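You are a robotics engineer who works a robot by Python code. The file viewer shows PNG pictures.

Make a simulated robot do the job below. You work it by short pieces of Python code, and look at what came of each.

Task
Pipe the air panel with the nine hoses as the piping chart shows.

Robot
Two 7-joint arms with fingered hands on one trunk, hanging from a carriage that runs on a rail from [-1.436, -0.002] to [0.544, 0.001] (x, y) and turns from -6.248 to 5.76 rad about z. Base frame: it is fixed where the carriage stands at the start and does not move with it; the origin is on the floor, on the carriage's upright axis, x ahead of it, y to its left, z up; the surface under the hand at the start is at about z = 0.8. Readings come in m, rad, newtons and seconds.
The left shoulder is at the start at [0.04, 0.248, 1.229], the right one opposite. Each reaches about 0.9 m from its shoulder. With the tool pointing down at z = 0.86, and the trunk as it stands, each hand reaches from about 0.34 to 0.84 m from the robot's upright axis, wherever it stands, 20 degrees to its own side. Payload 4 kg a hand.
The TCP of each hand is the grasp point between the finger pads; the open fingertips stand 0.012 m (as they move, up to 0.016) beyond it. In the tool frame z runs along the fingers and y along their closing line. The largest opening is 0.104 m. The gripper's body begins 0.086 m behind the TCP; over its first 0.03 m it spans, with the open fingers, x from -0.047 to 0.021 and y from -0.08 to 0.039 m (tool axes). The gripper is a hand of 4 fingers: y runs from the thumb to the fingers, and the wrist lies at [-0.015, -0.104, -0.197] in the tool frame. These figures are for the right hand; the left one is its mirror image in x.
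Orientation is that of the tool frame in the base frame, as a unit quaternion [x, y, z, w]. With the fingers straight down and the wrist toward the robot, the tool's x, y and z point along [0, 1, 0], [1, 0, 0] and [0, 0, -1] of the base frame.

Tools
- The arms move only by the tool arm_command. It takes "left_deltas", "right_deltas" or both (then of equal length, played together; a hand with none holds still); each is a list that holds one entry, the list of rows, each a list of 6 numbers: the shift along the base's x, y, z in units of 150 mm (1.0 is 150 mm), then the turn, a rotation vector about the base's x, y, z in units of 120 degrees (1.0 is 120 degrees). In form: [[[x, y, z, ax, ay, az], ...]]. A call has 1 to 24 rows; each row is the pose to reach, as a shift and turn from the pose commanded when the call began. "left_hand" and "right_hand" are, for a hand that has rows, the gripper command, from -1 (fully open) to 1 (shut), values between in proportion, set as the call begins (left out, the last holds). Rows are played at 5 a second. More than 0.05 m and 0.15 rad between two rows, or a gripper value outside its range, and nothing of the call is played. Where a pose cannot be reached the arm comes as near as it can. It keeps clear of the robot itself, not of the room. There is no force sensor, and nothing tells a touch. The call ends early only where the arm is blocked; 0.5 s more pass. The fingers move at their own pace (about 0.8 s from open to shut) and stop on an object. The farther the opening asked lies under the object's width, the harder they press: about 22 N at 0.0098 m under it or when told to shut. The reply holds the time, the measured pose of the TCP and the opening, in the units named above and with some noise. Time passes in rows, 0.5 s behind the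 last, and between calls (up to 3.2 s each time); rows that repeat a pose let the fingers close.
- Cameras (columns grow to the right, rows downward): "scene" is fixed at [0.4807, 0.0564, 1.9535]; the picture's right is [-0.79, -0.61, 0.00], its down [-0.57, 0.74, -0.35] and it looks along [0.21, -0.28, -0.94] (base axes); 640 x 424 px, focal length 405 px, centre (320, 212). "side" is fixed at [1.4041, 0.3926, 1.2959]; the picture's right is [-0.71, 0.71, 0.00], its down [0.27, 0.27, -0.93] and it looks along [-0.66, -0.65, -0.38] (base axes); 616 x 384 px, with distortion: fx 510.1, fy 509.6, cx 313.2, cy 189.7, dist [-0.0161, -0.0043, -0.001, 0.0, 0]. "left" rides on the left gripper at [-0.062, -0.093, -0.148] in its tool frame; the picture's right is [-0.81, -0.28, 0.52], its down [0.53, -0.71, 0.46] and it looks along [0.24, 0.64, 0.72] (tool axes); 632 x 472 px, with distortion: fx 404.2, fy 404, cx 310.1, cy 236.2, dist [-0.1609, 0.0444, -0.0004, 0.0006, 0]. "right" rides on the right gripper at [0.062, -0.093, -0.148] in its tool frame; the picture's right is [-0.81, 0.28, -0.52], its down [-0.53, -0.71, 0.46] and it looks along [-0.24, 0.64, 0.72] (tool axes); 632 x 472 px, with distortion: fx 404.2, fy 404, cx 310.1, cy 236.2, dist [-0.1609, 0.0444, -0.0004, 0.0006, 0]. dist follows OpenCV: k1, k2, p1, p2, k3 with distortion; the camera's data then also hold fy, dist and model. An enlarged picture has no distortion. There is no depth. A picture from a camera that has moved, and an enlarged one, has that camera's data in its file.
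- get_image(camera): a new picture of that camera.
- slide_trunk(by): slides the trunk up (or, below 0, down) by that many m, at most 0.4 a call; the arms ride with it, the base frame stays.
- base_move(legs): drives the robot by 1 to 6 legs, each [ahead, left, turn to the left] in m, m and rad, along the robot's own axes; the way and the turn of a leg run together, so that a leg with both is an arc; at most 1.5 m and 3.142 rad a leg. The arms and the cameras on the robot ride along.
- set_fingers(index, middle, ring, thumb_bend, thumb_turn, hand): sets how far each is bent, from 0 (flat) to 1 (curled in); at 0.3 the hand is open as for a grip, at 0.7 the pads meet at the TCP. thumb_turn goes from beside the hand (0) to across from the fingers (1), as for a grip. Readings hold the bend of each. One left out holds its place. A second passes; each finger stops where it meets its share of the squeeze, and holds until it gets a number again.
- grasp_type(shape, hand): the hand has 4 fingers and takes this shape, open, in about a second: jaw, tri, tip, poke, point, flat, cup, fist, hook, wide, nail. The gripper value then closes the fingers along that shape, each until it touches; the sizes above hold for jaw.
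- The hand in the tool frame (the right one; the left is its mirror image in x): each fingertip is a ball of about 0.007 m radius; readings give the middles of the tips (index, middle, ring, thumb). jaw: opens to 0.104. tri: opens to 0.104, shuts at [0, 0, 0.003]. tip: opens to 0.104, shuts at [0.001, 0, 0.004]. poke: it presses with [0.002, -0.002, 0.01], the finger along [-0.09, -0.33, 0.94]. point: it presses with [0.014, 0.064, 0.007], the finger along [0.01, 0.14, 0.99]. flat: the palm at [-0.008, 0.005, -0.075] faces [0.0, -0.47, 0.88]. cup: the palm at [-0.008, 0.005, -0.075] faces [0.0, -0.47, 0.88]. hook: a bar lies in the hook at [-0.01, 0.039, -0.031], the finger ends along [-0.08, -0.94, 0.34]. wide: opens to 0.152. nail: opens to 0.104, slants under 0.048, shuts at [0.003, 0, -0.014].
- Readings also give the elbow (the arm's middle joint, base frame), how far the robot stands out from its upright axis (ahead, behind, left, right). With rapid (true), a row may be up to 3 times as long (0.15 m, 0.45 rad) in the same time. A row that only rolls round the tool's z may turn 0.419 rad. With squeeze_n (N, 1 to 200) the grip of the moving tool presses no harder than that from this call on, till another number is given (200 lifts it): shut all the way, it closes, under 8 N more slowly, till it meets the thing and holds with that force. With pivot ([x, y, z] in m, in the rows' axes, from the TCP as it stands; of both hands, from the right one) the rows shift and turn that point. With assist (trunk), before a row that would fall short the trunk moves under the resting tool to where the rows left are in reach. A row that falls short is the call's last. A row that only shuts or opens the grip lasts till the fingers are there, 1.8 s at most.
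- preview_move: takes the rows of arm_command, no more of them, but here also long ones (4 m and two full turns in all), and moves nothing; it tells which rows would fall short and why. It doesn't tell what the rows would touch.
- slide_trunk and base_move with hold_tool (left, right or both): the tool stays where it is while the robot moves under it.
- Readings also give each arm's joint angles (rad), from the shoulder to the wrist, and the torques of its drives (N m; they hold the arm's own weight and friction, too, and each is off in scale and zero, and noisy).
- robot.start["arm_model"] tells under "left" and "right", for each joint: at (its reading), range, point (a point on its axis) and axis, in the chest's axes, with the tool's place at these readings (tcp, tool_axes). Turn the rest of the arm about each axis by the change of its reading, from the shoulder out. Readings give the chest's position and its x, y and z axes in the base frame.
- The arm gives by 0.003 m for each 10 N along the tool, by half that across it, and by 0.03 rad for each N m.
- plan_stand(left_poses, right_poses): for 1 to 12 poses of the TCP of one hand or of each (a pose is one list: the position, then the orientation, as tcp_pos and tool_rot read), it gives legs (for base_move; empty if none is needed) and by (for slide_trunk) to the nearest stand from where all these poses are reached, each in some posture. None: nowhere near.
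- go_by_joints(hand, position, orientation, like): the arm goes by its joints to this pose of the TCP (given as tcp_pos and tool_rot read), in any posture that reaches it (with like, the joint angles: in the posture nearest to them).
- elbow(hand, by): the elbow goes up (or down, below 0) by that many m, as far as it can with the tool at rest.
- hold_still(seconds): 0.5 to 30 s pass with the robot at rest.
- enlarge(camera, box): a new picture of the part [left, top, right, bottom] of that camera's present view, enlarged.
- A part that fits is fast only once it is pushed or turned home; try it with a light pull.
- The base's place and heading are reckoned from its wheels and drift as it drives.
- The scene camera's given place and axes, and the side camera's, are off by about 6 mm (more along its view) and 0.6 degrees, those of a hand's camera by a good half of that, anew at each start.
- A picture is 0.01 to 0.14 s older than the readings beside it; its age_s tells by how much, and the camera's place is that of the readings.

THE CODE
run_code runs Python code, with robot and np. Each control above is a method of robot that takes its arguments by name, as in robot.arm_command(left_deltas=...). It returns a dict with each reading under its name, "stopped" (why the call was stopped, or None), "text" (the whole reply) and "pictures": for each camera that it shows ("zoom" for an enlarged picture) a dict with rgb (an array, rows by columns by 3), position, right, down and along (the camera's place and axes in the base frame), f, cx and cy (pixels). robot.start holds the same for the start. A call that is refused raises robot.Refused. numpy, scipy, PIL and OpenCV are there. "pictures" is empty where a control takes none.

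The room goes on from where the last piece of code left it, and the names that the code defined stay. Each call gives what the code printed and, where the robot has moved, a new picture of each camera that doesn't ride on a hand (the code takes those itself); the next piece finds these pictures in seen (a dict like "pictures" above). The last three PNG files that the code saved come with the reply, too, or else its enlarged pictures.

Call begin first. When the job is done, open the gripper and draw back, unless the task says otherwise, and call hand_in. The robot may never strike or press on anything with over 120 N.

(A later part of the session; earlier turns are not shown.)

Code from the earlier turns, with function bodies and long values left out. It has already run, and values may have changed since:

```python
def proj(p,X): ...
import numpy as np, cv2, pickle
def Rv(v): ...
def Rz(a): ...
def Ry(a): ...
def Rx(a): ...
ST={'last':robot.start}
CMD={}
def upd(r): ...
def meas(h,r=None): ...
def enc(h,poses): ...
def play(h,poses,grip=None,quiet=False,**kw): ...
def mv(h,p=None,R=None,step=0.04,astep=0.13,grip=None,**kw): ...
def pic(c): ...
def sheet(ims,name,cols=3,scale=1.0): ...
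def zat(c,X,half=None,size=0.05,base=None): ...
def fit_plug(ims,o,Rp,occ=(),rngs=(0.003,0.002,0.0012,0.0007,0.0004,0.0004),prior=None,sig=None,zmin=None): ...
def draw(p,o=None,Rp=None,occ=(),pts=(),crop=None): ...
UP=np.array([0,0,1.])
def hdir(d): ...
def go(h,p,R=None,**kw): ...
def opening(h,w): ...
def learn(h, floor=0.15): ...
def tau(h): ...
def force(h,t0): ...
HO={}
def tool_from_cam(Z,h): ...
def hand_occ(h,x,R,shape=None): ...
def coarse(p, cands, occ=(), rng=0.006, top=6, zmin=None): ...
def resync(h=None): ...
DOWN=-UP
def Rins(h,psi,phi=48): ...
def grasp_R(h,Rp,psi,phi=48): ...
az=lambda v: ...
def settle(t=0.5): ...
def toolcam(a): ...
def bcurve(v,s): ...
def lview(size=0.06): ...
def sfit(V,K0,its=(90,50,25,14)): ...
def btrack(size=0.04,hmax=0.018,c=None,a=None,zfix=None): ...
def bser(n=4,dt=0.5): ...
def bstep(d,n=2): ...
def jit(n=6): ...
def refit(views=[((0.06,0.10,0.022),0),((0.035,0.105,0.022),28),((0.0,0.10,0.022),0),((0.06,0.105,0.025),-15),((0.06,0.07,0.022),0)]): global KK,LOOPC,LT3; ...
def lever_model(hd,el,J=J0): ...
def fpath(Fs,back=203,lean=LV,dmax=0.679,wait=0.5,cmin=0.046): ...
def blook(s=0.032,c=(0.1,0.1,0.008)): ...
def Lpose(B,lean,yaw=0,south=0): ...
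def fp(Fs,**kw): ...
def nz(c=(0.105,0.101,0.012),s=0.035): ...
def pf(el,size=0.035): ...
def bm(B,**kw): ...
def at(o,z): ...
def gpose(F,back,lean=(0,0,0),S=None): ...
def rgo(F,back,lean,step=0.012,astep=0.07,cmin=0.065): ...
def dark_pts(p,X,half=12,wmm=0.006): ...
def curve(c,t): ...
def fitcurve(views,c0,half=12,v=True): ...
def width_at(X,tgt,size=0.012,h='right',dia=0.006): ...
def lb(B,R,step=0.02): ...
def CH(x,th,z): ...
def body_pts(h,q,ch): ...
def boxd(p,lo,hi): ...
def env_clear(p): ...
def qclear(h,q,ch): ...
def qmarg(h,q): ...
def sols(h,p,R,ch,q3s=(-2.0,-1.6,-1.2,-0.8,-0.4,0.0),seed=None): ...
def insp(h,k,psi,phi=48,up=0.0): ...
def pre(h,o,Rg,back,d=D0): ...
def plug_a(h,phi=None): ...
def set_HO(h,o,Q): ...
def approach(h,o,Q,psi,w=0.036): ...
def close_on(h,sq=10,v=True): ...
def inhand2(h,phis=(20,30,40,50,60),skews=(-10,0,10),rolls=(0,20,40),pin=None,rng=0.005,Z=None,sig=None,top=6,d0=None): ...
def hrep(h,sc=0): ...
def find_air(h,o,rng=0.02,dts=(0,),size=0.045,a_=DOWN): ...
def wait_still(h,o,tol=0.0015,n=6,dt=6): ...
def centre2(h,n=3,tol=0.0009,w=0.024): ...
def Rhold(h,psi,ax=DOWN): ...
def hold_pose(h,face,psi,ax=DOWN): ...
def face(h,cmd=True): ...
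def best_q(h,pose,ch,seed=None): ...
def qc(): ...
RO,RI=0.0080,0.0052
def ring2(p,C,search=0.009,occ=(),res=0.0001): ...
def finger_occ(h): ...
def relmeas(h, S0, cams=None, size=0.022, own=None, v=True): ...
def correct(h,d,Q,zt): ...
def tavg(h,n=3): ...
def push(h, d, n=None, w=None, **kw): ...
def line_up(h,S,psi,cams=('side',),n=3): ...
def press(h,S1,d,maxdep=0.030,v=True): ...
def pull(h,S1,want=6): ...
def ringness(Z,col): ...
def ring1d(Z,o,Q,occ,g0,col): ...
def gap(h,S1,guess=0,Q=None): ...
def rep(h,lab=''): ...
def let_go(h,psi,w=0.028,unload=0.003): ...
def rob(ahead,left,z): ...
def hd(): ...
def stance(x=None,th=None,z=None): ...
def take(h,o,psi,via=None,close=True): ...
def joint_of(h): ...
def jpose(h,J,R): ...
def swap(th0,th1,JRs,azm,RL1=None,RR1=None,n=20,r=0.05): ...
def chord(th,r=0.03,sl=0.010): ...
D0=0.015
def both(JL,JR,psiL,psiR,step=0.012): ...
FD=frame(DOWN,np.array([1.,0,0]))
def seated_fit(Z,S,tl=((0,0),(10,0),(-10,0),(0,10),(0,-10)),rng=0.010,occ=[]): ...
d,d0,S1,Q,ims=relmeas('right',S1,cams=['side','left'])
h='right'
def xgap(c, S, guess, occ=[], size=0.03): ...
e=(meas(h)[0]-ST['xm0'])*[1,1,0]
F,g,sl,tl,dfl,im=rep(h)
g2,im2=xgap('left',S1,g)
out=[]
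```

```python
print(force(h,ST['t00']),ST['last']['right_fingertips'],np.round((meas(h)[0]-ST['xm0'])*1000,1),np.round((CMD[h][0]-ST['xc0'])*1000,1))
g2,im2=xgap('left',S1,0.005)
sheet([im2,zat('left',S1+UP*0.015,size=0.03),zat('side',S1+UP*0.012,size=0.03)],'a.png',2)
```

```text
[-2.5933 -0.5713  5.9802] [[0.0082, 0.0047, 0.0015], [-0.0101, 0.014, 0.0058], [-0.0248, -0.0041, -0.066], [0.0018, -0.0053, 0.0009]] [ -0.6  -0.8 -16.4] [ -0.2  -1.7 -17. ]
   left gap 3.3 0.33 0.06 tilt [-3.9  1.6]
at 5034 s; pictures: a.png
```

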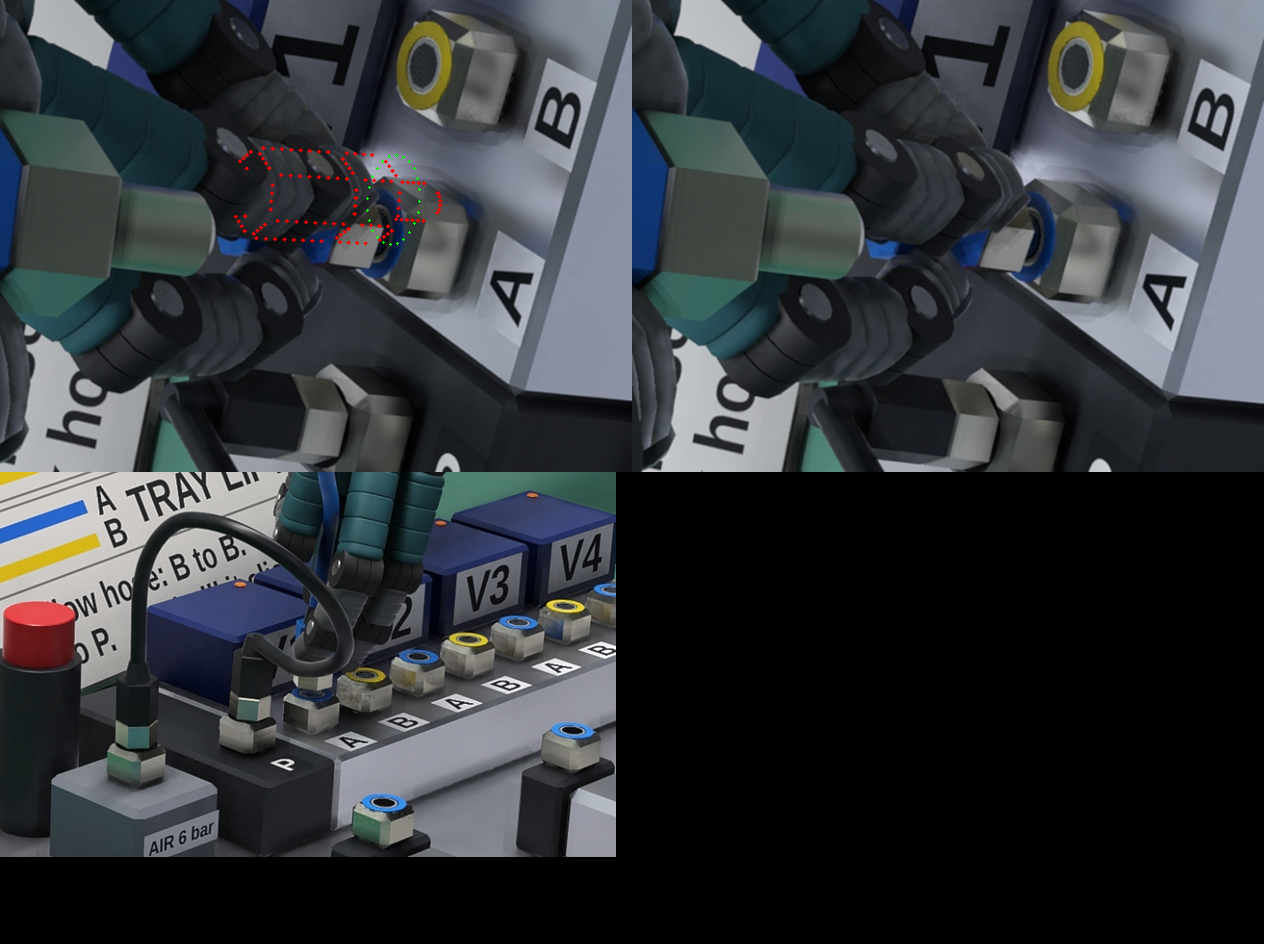

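```python
push(h,UP*0.001,n=1)
r=upd(robot.arm_command(right_deltas=[enc(h,[CMD[h]]*4)],right_hand=opening(h,0.028))); settle(0.5); resync(h)
x,R=CMD[h]; o=S1+UP*0.0055
mv(h,x+hdir(180)*0.010+UP*0.008,step=0.004)
Rg=Rins(h,180,46); r=go(h,pre(h,o,Rg,0.014),Rg,step=0.005,astep=0.05); settle(0.5); learn(h)
Z=zat(h,o+UP*0.010,size=0.03); x,R=tool_from_cam(Z,h); occ=hand_occ(h,x,R)
o1,Q1,s=seated_fit(Z,o,occ=occ); print(o1,np.degrees(Q1[:2,2]),s,az(Q1[:,0])%60)
sheet([draw(Z,o1,Q1,occ),zat('left',S1+UP*0.015,size=0.03),zat('side',S1+UP*0.012,size=0.03),pic('right')],'a.png',2)
```

```text
[ 0.4711 -0.2922  0.8583] [ 5.7614 -2.3697] 0.8660058427281782 52.3
at 5044 s; pictures: scene, side, a.png
```

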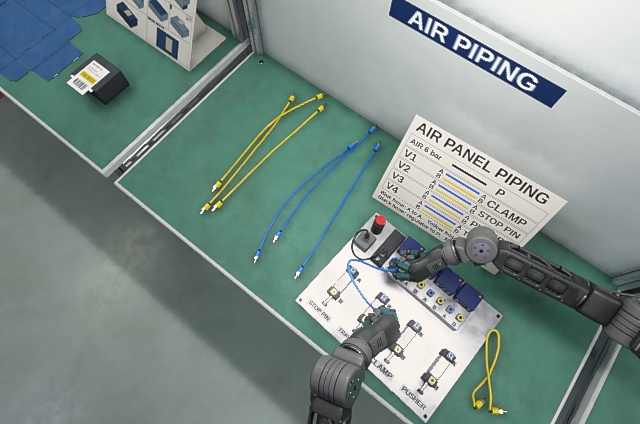

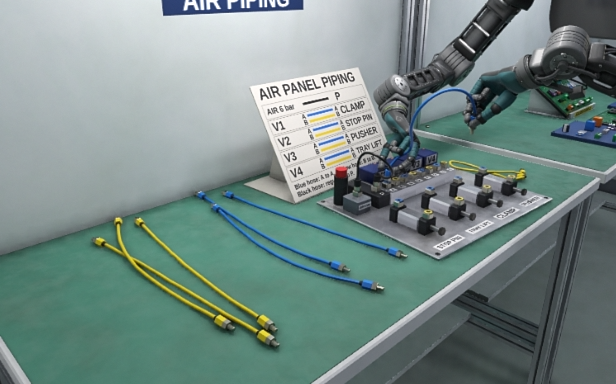

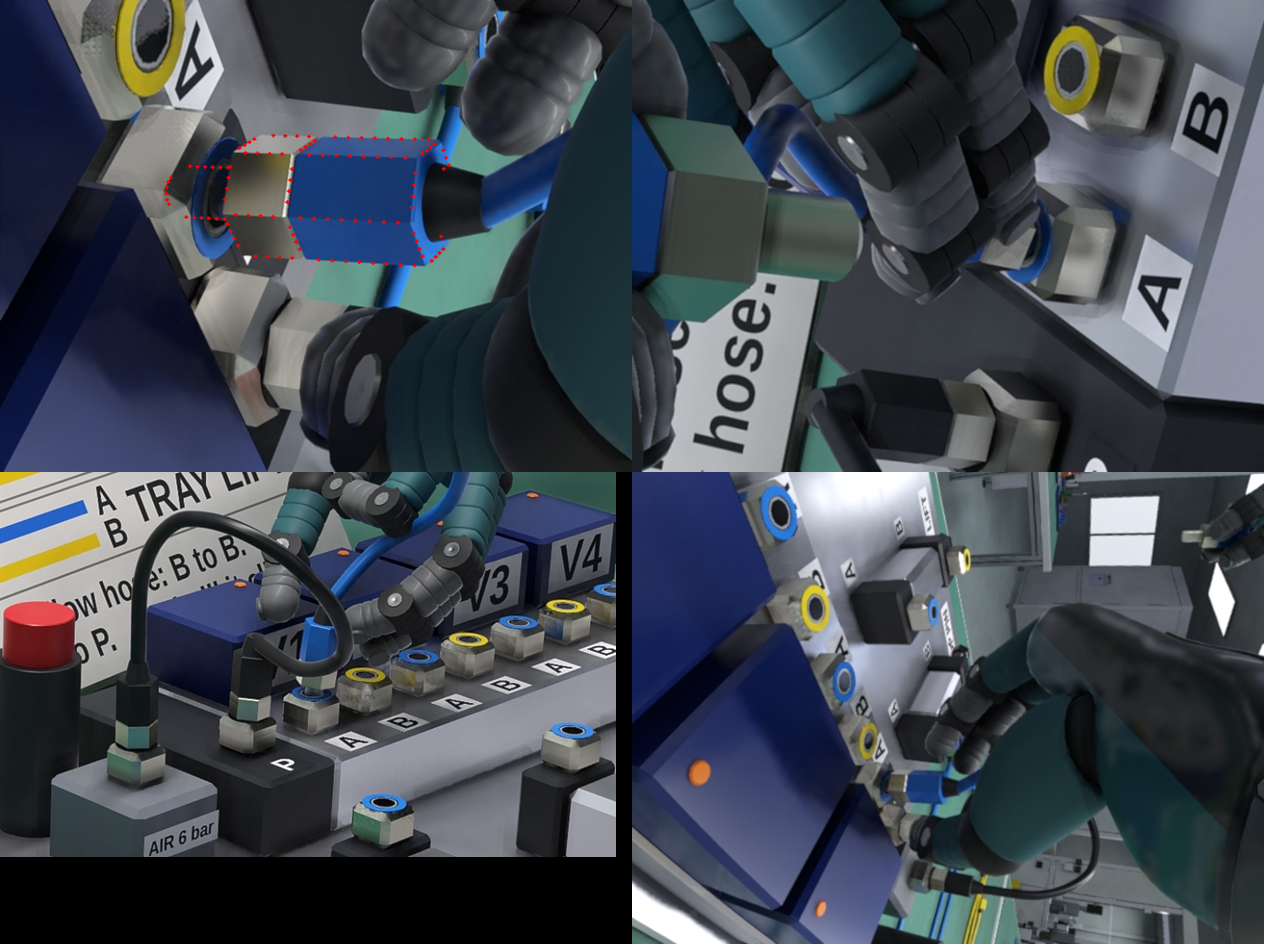

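```python
PIN={'right':np.array([0.0004,0,0.003]),'left':np.array([-0.0004,0,0.003])}
Qv=Rv(np.cross(Q1[:,2],DOWN)*0.7)@Q1
Rg=grasp_R(h,Qv,178,44); print(az(-Rg[:,2]))
def pre2(h,o,a,Rg,back,d=None): return o-a*(D0 if d is None else d)-Rg@PIN[h]-Rg[:,2]*back
mv(h,pre2(h,o1,Qv[:,2],Rg,0.0),Rg,step=0.003,astep=0.03,grip=opening(h,0.026)); settle(0.8)
out=[inhand2(h,phis=(40,48),skews=(0,),rolls=(0,15,45),rng=0.006,top=3)]
for i in range(2):
    ot,Rt=HO[h]; dd=ot-Rt[:,2]*D0-PIN[h]
    if np.linalg.norm(dd*[1,0.6,1])<0.001: break
    mv(h,CMD[h][0]+CMD[h][1]@dd,step=0.002); settle(0.8); out.append(inhand2(h,phis=(40,48),skews=(0,),rolls=(0,15,45),rng=0.005,top=3))
sheet(out[-2:]+[zat('side',S1+UP*0.03,size=0.03),zat('left',S1+UP*0.04,size=0.06)],'a.png',2)
```

```text
171.7
right pinch pt [-1.  -4.4  3.6] tip [16.3 -4.5 24.3] phi 39.8 skew -0.2 roll(30=flat) 29 score 0.73
right pinch pt [ 0.4 -0.6  3. ] tip [17.9 -0.4 23.6] phi 40.3 skew 0.4 roll(30=flat) 29 score 0.73
at 5049 s; pictures: scene, side, a.png
```

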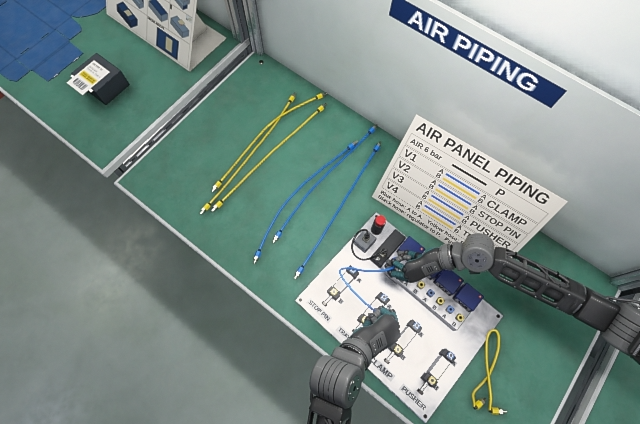

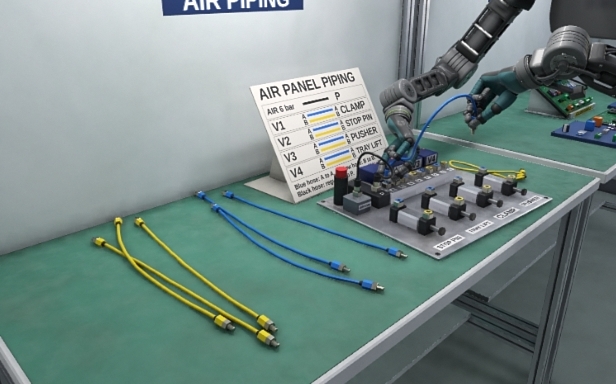

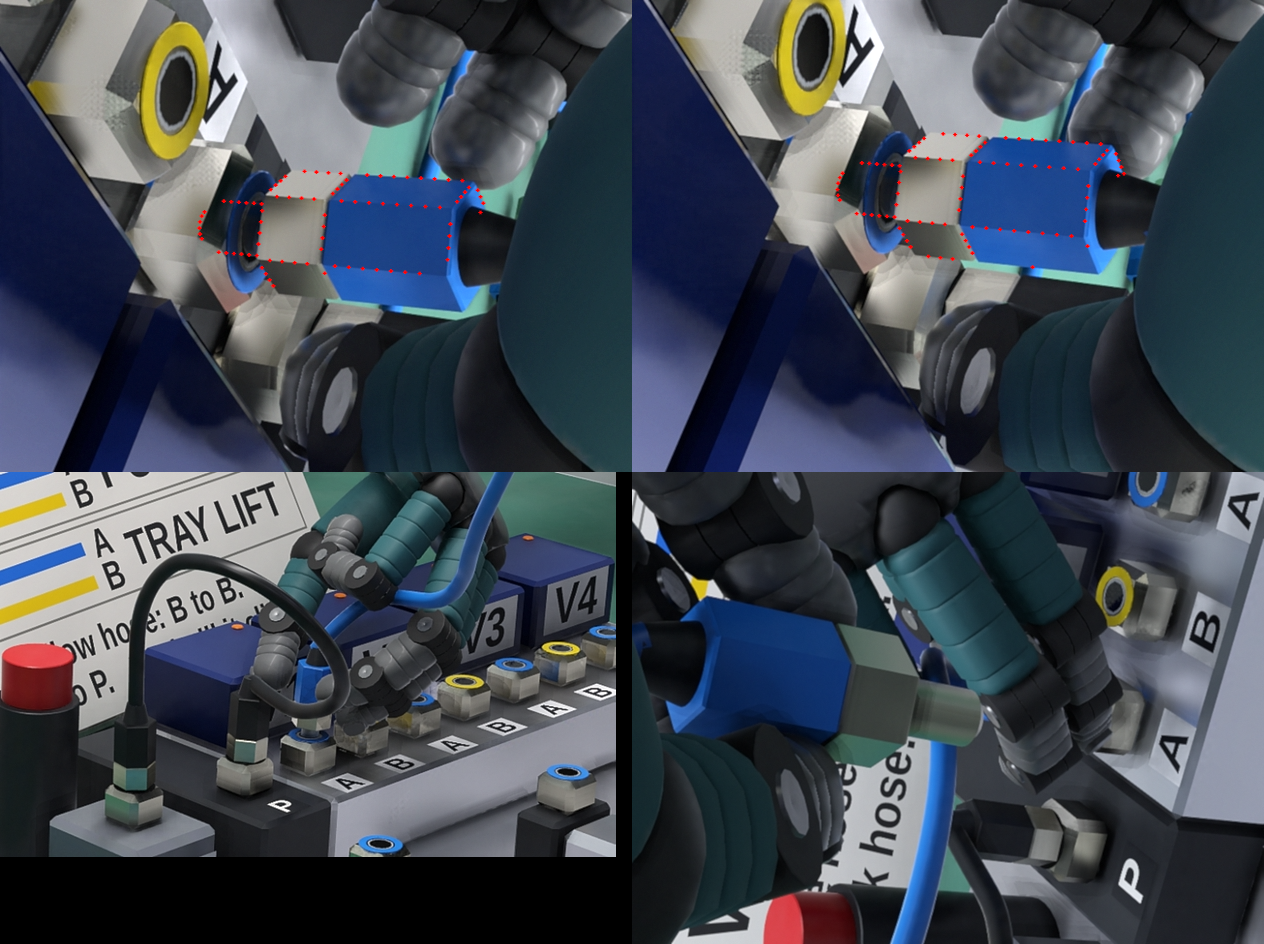

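```python
def press_on(h,S1,g,maxdep=0.024,fmax=30):
    dep=0; seat=0; ims=[]; tl=np.zeros(2)
    while dep<maxdep:
        e=(meas(h)[0]-ST['xm0'])*[1,1,0]; lat=-0.6*e+0.00012*np.r_[tl,0]; stp=0.004 if g>0.004 else 0.003
        push(h,lat+DOWN*stp); dep+=stp; F,g,sl,tl,dfl,im=rep(h,'in %d'%round(dep*1000)); ims.append(im)
        if seat or F[2]>fmax or sl<-0.007 or np.abs(tl).max()>9: break
        if g<0.0011: seat=1
    return bool(seat),ims
settle(0.5); ST['t00']=tau(h); ST['xm0']=meas(h)[0]; ST['xc0']=CMD[h][0].copy()
for w in (0.018,): push(h,[0,0,0],n=3,right_hand=opening(h,w))
push(h,[0,0,0],n=4,right_hand=1.0,squeeze_n=8); push(h,[0,0,0],n=3,right_hand=1.0,squeeze_n=200)
print(ST['last']['right_fingertips'])
im=inhand2(h,phis=(36,44),skews=(0,),rolls=(0,15,45),rng=0.005,top=3)
ST['S1']=S1
F,g,sl,tl,dfl,im2=rep(h)
ok,ims=press_on(h,S1,g); print(ok)
sheet([im,im2]+ims[-2:],'a.png',2)
```

```text
[[0.0088, 0.0153, 0.0047], [-0.0096, 0.0098, 0.0032], [-0.0263, -0.004, -0.0653], [0.0003, -0.007, 0.0021]]
right pinch pt [1.4 0.9 1.9] tip [18.4  0.7 22.9] phi 39.0 skew -0.4 roll(30=flat) 31 score 0.67
 F [ 1.9 -3.9 -0.3] defl [ 1.1 -1.9 -0.3] gap 4.6 ( 6.8 ) 0.74 0.87 tilt [ 6.6 -1.5] slip -0.0
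in 4 F [ 1.6 -4.1  6.2] defl [ 2.2 -2.6  3.3] gap 4.7 ( 5.5 ) 0.72 0.88 tilt [ 6.4 -2.6] slip -0.4
in 8 F [ 4.1 -3.   9.7] defl [ 1.9 -1.6  6.8] gap 4.7 ( 5.6 ) 0.73 0.87 tilt [ 5.3 -3.9] slip -1.1
in 12 F [ 1.5 -2.2 15.9] defl [ 2.7 -1.7  9. ] gap 4.6 ( 5.7 ) 0.75 0.85 tilt [ 4. -5.] slip -2.4
in 16 F [ 5.  -1.2 15.7] defl [ 3.5 -0.6 11.5] gap 4.5 ( 5.4 ) 0.69 0.81 tilt [ 3.9 -5.4] slip -4.4
in 20 F [ 6.5 -1.  18.2] defl [ 5.8 -1.2 13.6] gap -1.5 ( -2.6 ) 0.58 0.03 tilt [ 3.4 -5.2] slip 1.6
in 23 F [ 8.5 -1.1 19.6] defl [ 6.2 -1.8 13. ] gap -1.5 ( -4.3 ) 0.62 0.02 tilt [ 3.5 -4.8] slip 0.4
True
at 5060 s; pictures: scene, side, a.png
```

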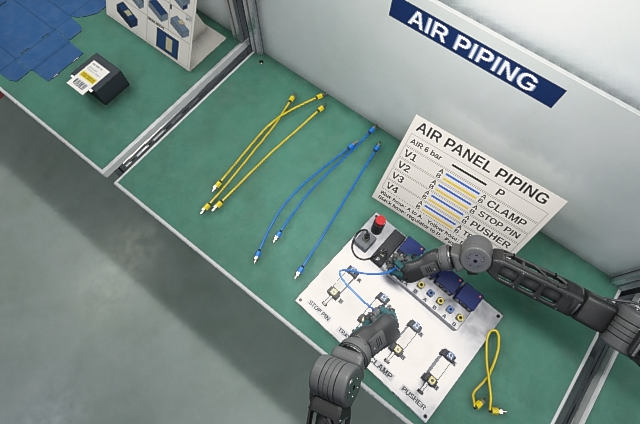

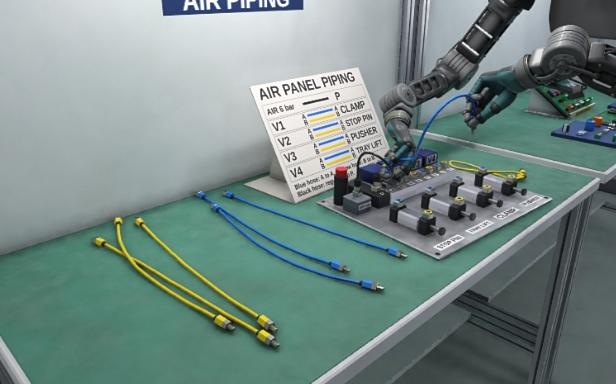

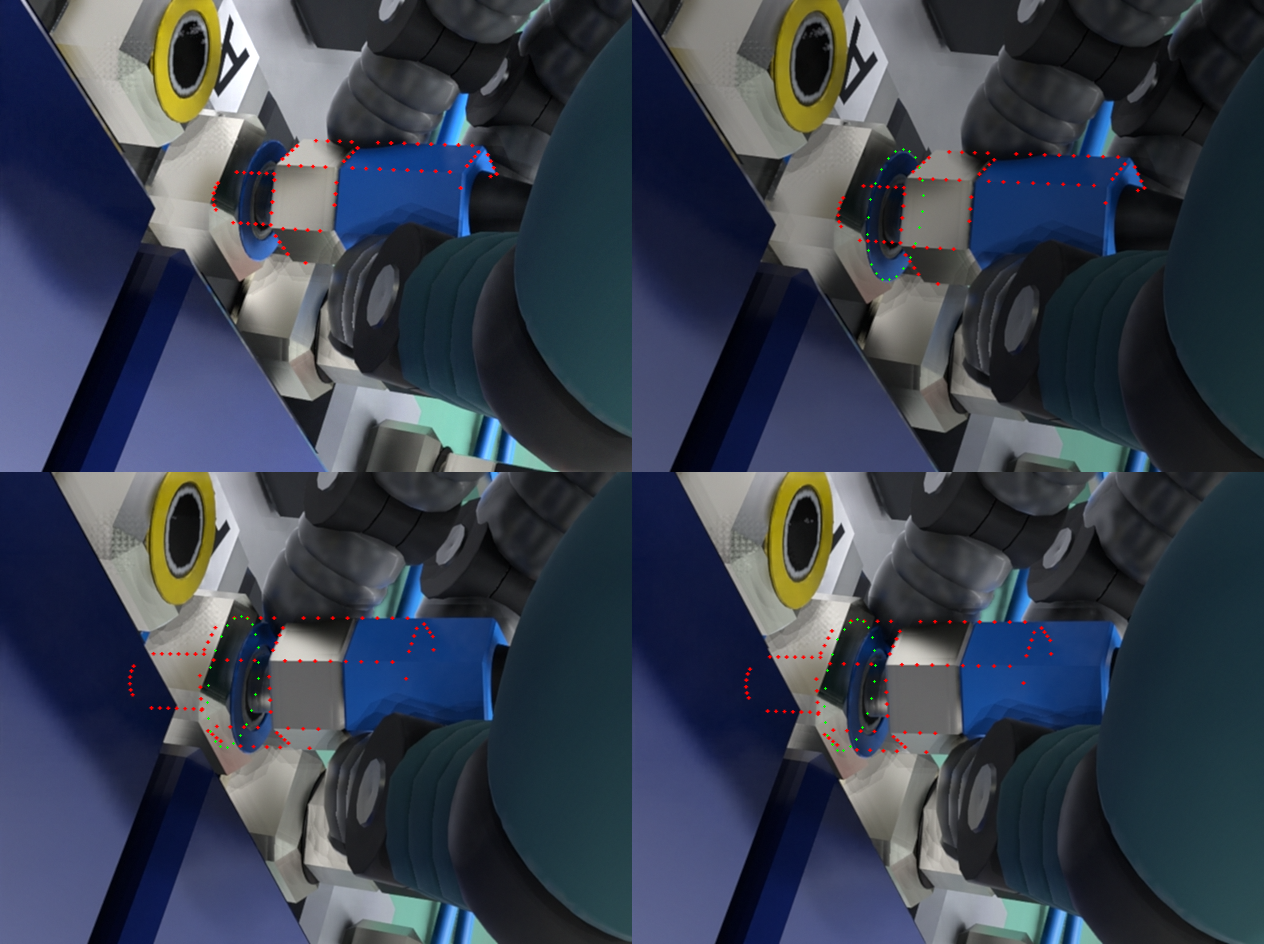

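```python
xm=meas(h)[0]; push(h,xm+ST['xc0']-ST['xm0']-CMD[h][0],n=6); print(force(h,ST['t00']))
r=upd(robot.arm_command(right_deltas=[enc(h,[CMD[h]]*4)],right_hand=opening(h,0.028))); settle(0.5); resync(h)
x,R=CMD[h]; o=S1+UP*0.0045
mv(h,x+hdir(175)*0.012+UP*0.016,step=0.004)
ims=[zat('side',S1+UP*0.04,size=0.05)]
mv(h,x+hdir(175)*0.04+UP*0.04,step=0.006); settle(0.5); learn(h)
ims+=[zat('side',S1+UP*0.04,size=0.05),zat('left',S1+UP*0.03,size=0.05),zat('right',S1+UP*0.02,size=0.04)]
sheet(ims,'a.png',2)
```

```text
[ 0.075  -0.5987  5.7248]
at 5068 s; pictures: scene, side, a.png
```

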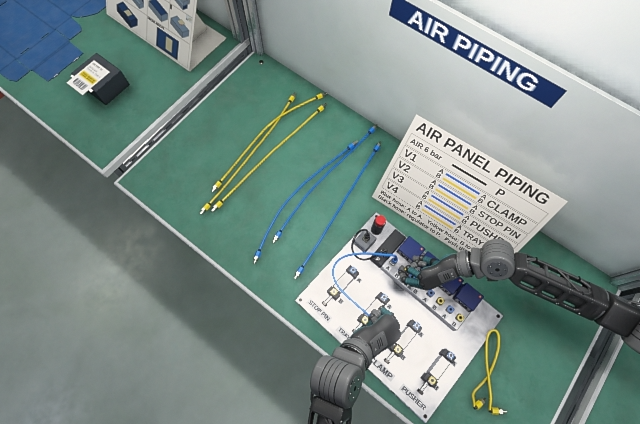

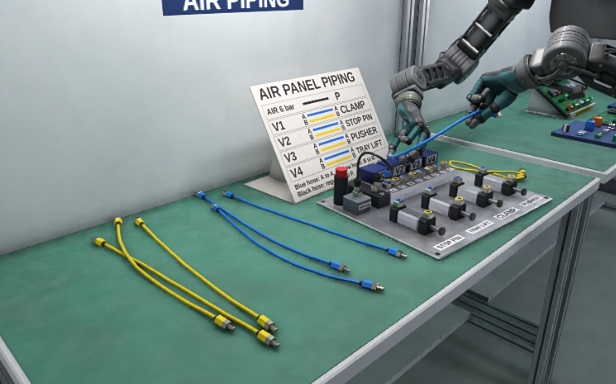

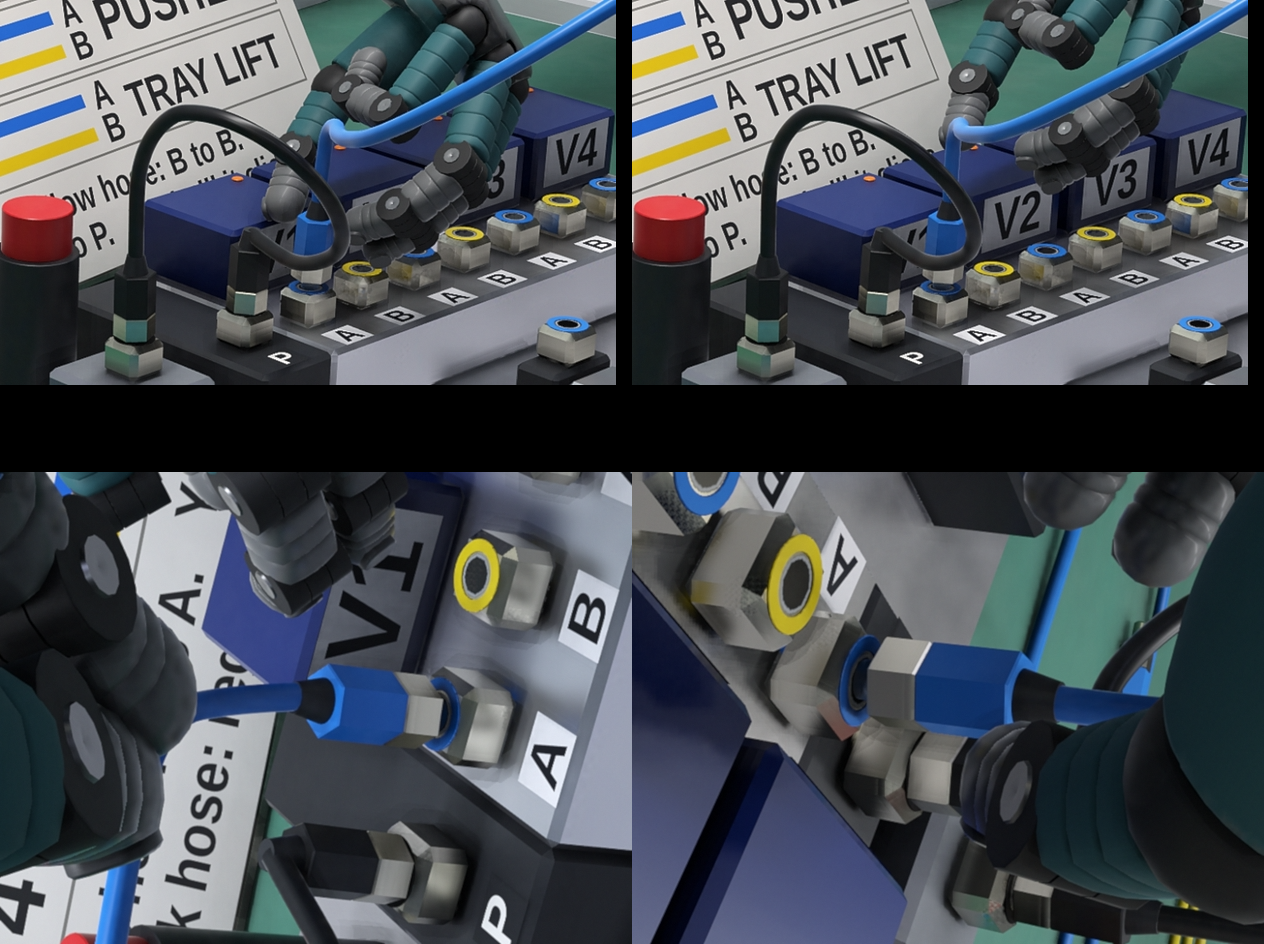

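```python
print(ST['last']['left_fingertips'])
x,R=CMD['left']
sheet([zat('left',x,size=0.04),zat('side',x,size=0.05),zat('right',x,size=0.05),zat('scene',x,size=0.12)],'a.png',2)
```

```text
[[-0.0093, 0.003, 0.0044], [0.0069, -0.0004, 0.0037], [0.0244, -0.0036, -0.0653], [-0.001, -0.0043, 0.0024]]
at 5068 s; pictures: a.png
```

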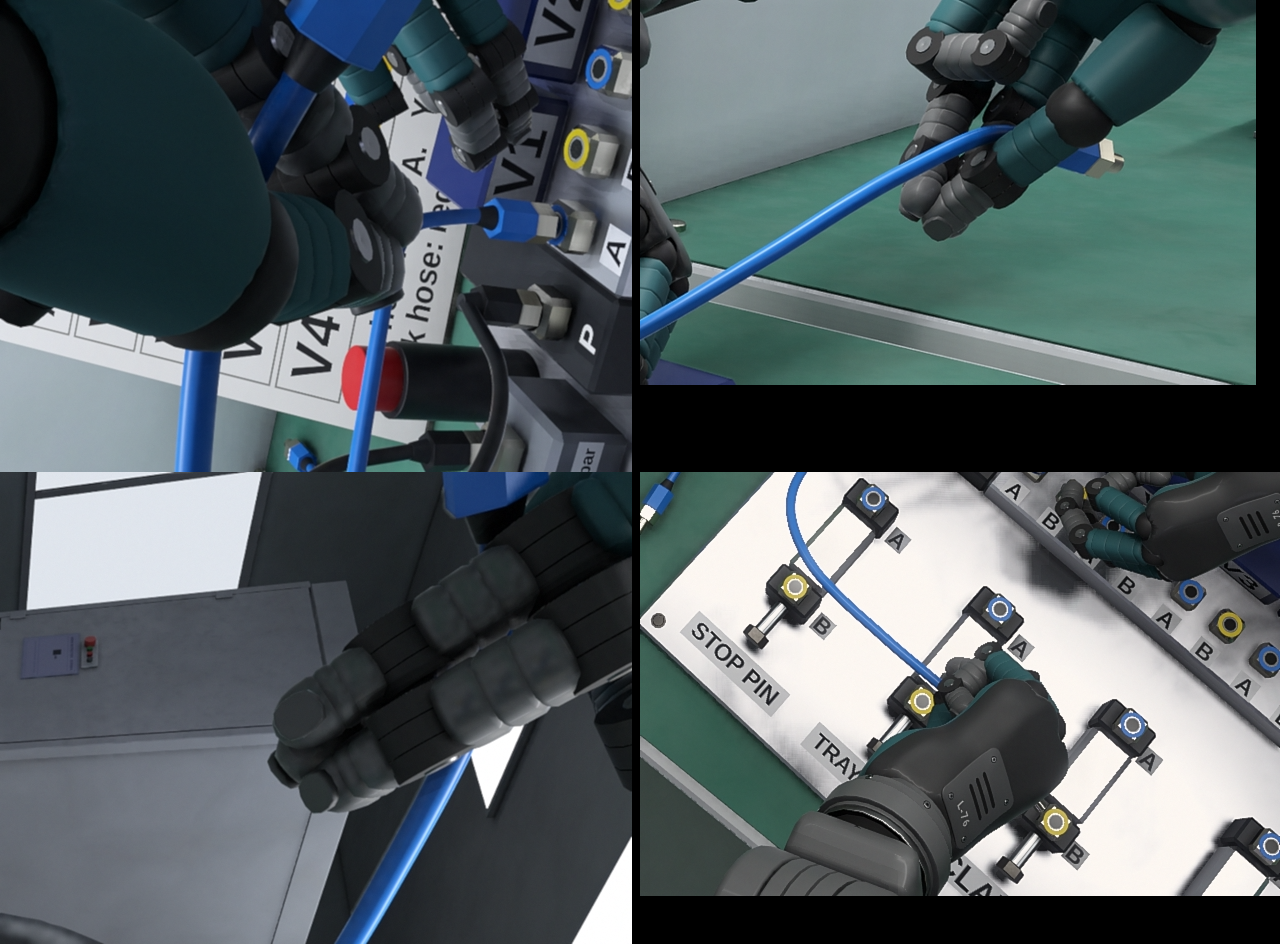

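```python
x,R=CMD[h]
mv(h,x+[-0.01,0.005,0.04],step=0.01)
r=upd(robot.grasp_type(shape='tip',hand='right')); print(r['right_fingertips'])
for w in (0.03,0.012,0.0):
    r=play(h,[CMD[h]]*5,grip=opening(h,w),squeeze_n=200); print(w,r['right_opening'],r['right_fingertips'])
r=play(h,[CMD[h]]*4,grip=opening(h,0.026))
x,R=CMD[h]
sheet([zat('side',x,size=0.06),pic('right')],'a.png',2)
```

```text
[[0.0012, 0.0574, 0.0031], [-0.0091, -0.0041, -0.0442], [-0.0249, -0.007, -0.055], [-0.0006, -0.0591, 0.0028]]
0.03 0.0326 [[0.0001, 0.0227, 0.0043], [-0.009, -0.0045, -0.0467], [-0.0249, -0.007, -0.055], [0.0003, -0.0244, 0.0036]]
0.012 0.013 [[0.0002, 0.0137, 0.0034], [-0.009, -0.0045, -0.0467], [-0.0252, -0.0064, -0.0555], [0.0002, -0.0152, 0.0034]]
0.0 0.0003 [[0.002, 0.0029, 0.0038], [-0.0089, -0.0021, -0.0573], [-0.025, -0.0066, -0.064], [-0.0027, -0.0036, 0.002]]
at 5078 s; pictures: scene, side, a.png
```

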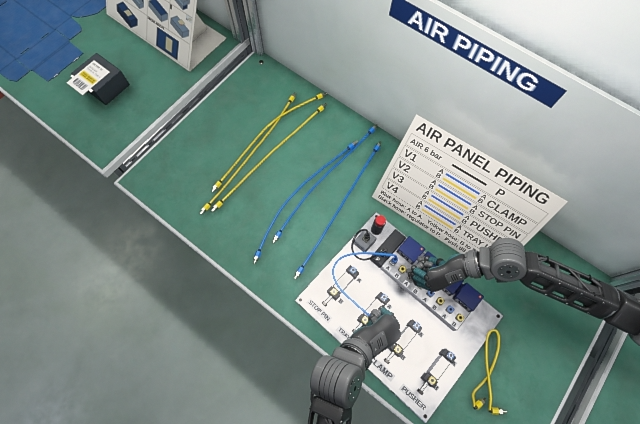

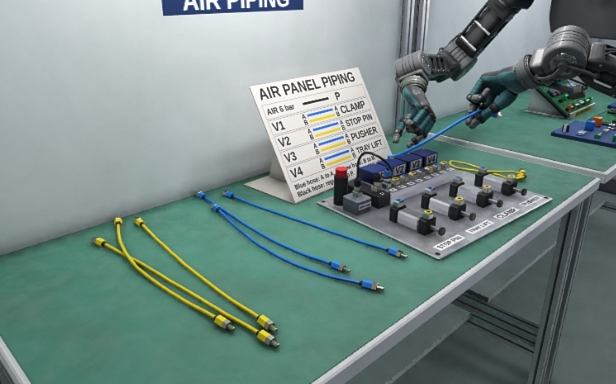

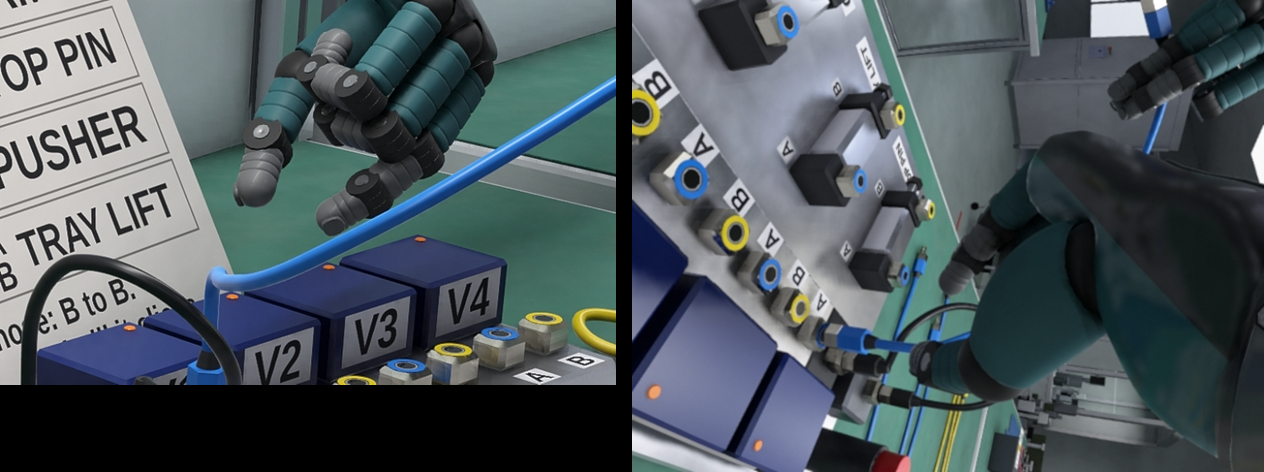

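```python
TP=np.array([0,0,0.0035]); DS=0.036
def fit_seated(h,o,size=0.03,rng=0.008,tl=((0,0),(6,0),(-6,0),(0,6),(0,-6))):
    Z=zat(h,o+UP*0.012,size=size); x,R=tool_from_cam(Z,h); occ=hand_occ(h,x,R)
    C=[(o,Rx(t[0])@Ry(t[1])@FD@Rz(r)) for t in tl for r in (0,15,30,45)]
    F=[fit_plug([Z],o_,Q,occ,rngs=(0.002,0.001,0.0007,0.0004,0.0004),sig=[0.002]*3+[0.2]*3,zmin=o[2]-0.006) for s,o_,Q in coarse(Z,C,occ,rng,5,o[2]-0.006)]
    o1,Q,s=max(F,key=lambda r:r[2]); HO[h]=(R.T@(o1-x),R.T@Q)
    g,sc=ring1d(Z,o1,Q,occ,0.003,ST['col']); im=draw(Z,o1,Q,occ); A=np.radians(np.arange(0,360,15))
    for u,v in proj(Z,o1+Q[:,2]*g+np.c_[np.cos(A),np.sin(A),0*A]*RO): cv2.circle(im,(int(u),int(v)),1,(0,255,0),-1)
    print(' plug',np.round(o1,4),'tilt',np.round(np.degrees(Q[:2,2]),1),round(s,2),'gap',round(g*1000,1),round(sc,2),'neck in tool',np.round((HO[h][0]-HO[h][1][:,2]*DS)*1000,1))
    return o1,Q,s,g,im
Rg=Rins(h,175,52); o=np.array([0.4711,-0.2922,0.857])
go(h,o+UP*DS-Rg@TP-Rg[:,2]*0.02,Rg,step=0.008,astep=0.06); settle(0.6); learn(h)
o1,Q1,s,g,im=fit_seated(h,o); out=[im]
dd=HO[h][0]-HO[h][1][:,2]*DS-TP; mv(h,CMD[h][0]+CMD[h][1]@dd,step=0.004); settle(0.6)
o1,Q1,s,g,im=fit_seated(h,o1); out+=[im,zat('side',S1+UP*0.03,size=0.04),zat('left',S1+UP*0.03,size=0.04)]
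sheet(out,'a.png',2)
```

```text
plug [ 0.4732 -0.2924  0.8601] tilt [ 1.7 -1.3] 0.8 gap 4.9 0.89 neck in tool [-3.8  3.9 23.3]
 plug [ 0.4723 -0.2926  0.8582] tilt [ 1.5 -1.1] 0.84 gap 4.6 0.89 neck in tool [ 0.5 -0.6  2.8]
at 5083 s; pictures: scene, side, a.png
```

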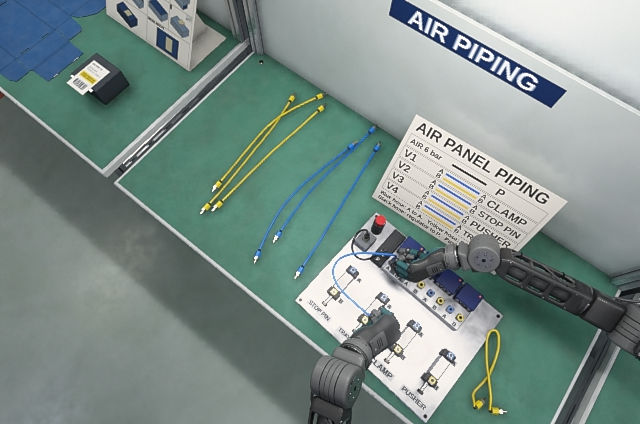

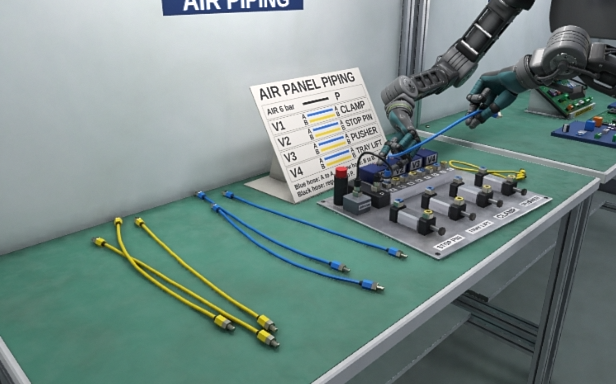

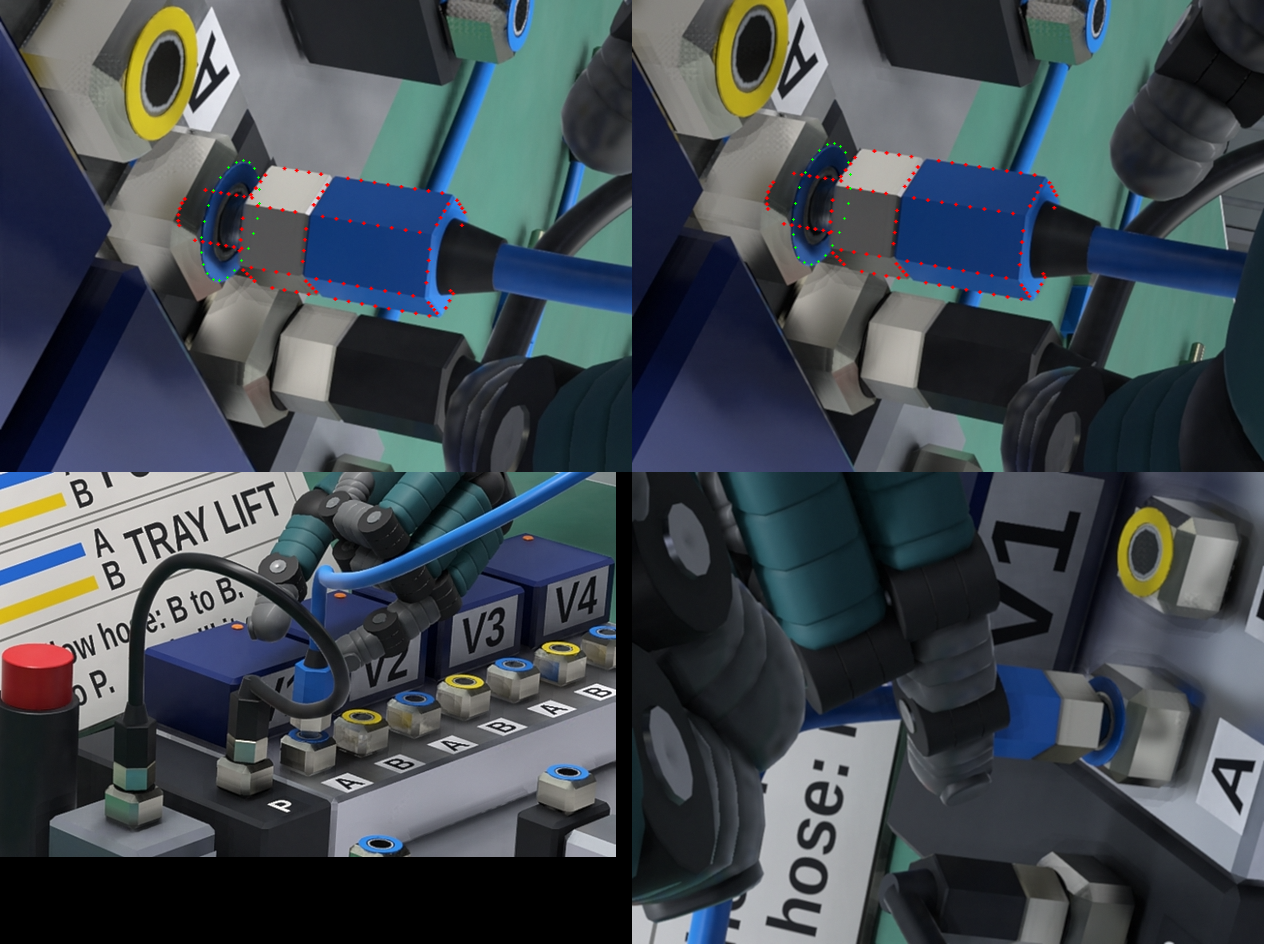

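```python
def srep(h,o,lab=''):
    F=force(h,ST['t00']); dfl=(meas(h)[0]-CMD[h][0])-(ST['xm0']-ST['xc0'])
    print(lab,'F',np.round(F,1),'moved',np.round((meas(h)[0]-ST['xm0'])*1000,1),'defl',np.round(dfl*1000,1),np.round(np.array(ST['last'][h+'_fingertips'])[[0,3]]*1000,1).tolist())
    return (F,)+fit_seated(h,o,rng=0.005,tl=((0,0),(4,0),(-4,0),(0,4),(0,-4)))
play(h,[CMD[h]]*3,grip=opening(h,0.014)); play(h,[CMD[h]]*3,grip=opening(h,0.008)); settle(0.5)
ST['t00']=tau(h); ST['xm0']=meas(h)[0]; ST['xc0']=CMD[h][0].copy()
push(h,DOWN*0.002,n=3,right_hand=opening(h,0.003)); F,o1,Q1,s,g,im=srep(h,o1); out=[im]
for i in range(2):
    e=(meas(h)[0]-ST['xm0'])*[1,1,0]
    push(h,-0.6*e+DOWN*0.004); F,o1,Q1,s,g,im=srep(h,o1); out.append(im)
sheet(out+[zat('side',S1+UP*0.03,size=0.04)],'a.png',2)
```

```text
F [ 2.4 -0.1  1.4] moved [1.7 0.7 0.1] defl [1.7 0.7 2.1] [[0.7, 8.6, 4.1], [-0.2, -7.9, 2.8]]
 plug [ 0.472  -0.2935  0.8589] tilt [-0.2  0.9] 0.84 gap 4.3 0.89 neck in tool [-0.3 -3.3  2.9]
 F [ 0.9 -0.1  5.2] moved [ 0.7 -0.5 -3. ] defl [ 1.7 -0.1  3. ] [[0.7, 8.9, 5.0], [-2.3, -8.9, 2.9]]
 plug [ 0.4704 -0.2943  0.8594] tilt [-1.   1.8] 0.82 gap 4.4 0.86 neck in tool [-3.2 -3.3  1.1]
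 F [2.2 0.9 8. ] moved [ 1.7  0.8 -6.8] defl [3.1 0.9 3.2] [[1.2, 8.8, 4.5], [-2.9, -11.4, 2.7]]
 plug [ 0.4715 -0.2932  0.8596] tilt [-1.   1.3] 0.85 gap 4.5 0.86 neck in tool [-5.  -3.7 -0.8]
at 5091 s; pictures: scene, side, a.png
```

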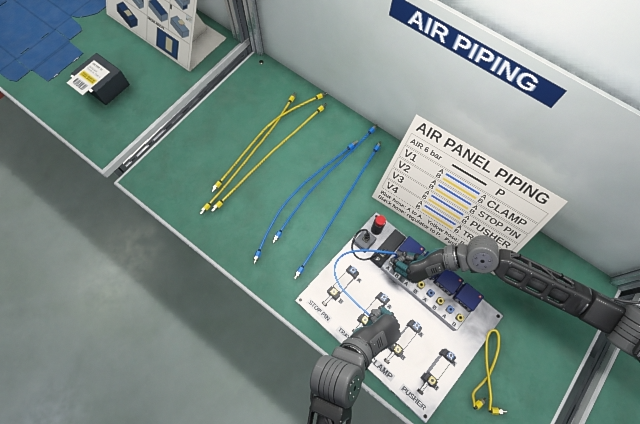

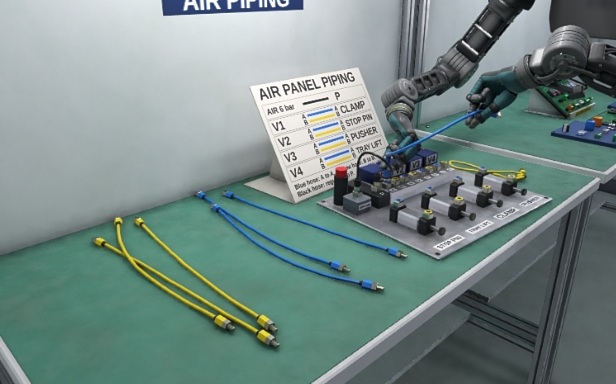

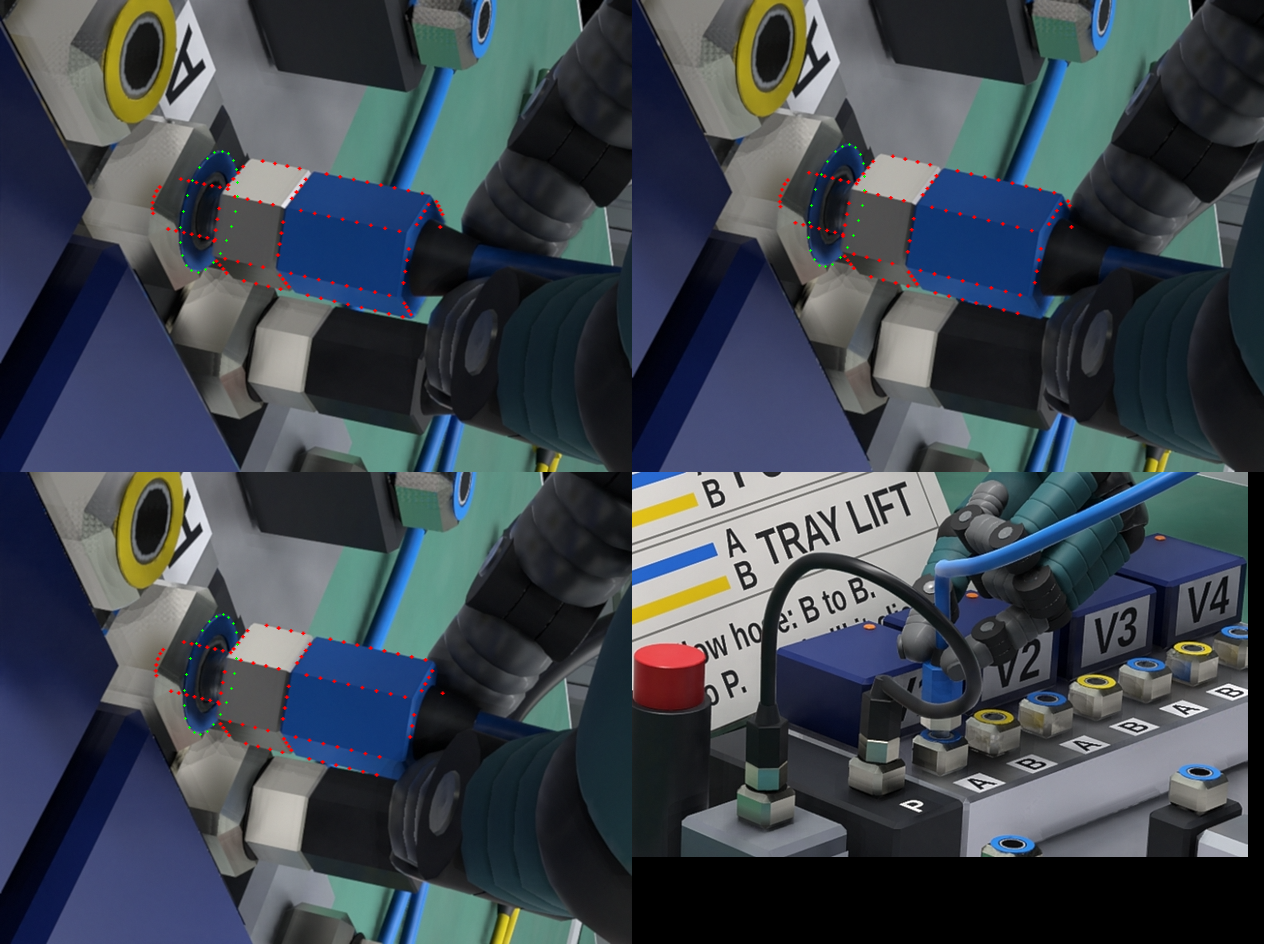

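```python
push(h,UP*0.004+[0,-0.001,0],n=3); push(h,[0,0,0],n=4,right_hand=1.0); F,o1,Q1,s,g,im=srep(h,o1); out=[im]
for i in range(4):
    e=(meas(h)[0]-ST['xm0']-[0,-0.001,0])*[1,1,0]
    push(h,-0.6*e+DOWN*0.004); F,o1,Q1,s,g,im=srep(h,o1); out.append(im)
    ft=np.array(ST['last'][h+'_fingertips'])
    if g<0.001 or ft[0,1]-ft[3,1]>0.0215: break
sheet(out[-3:]+[zat('side',S1+UP*0.03,size=0.04)],'a.png',2)
```

```text
F [0.1 0.1 3.3] moved [-1.4 -0.3 -5.3] defl [0.  0.8 0.7] [[1.6, 5.2, 4.1], [-2.2, -7.1, 1.4]]
 plug [ 0.4712 -0.2949  0.8573] tilt [2.9 0.9] 0.92 gap 3.0 0.89 neck in tool [-2.5 -2.9 -0.7]
 F [0.2 0.7 7.8] moved [ 0.2 -1.8 -7.2] defl [ 0.8 -0.3  2.8] [[1.6, 5.2, 4.1], [-2.2, -7.1, 1.4]]
 plug [ 0.4716 -0.2947  0.8578] tilt [1.2 2.6] 0.83 gap 2.9 0.85 neck in tool [-3.1 -3.1 -1.7]
 F [ 0.2 -0.2 10. ] moved [ 0.1  0.1 -8.1] defl [0.8 1.2 5.9] [[1.6, 5.2, 4.1], [-2.2, -7.1, 1.4]]
 plug [ 0.472  -0.2936  0.8557] tilt [1.3 1.7] 0.86 gap 1.5 0.86 neck in tool [-3.3 -2.9 -1.8]
 F [ 1.8  1.  11.7] moved [ 1.2 -0.1 -9.3] defl [2.  1.6 8.7] [[1.6, 5.2, 4.1], [-3.2, -5.4, 2.4]]
 plug [ 0.4719 -0.2939  0.8548] tilt [1.2 1.4] 0.81 gap 0.3 0.69 neck in tool [-3.7 -2.4 -2. ]
at 5096 s; pictures: scene, side, a.png
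```

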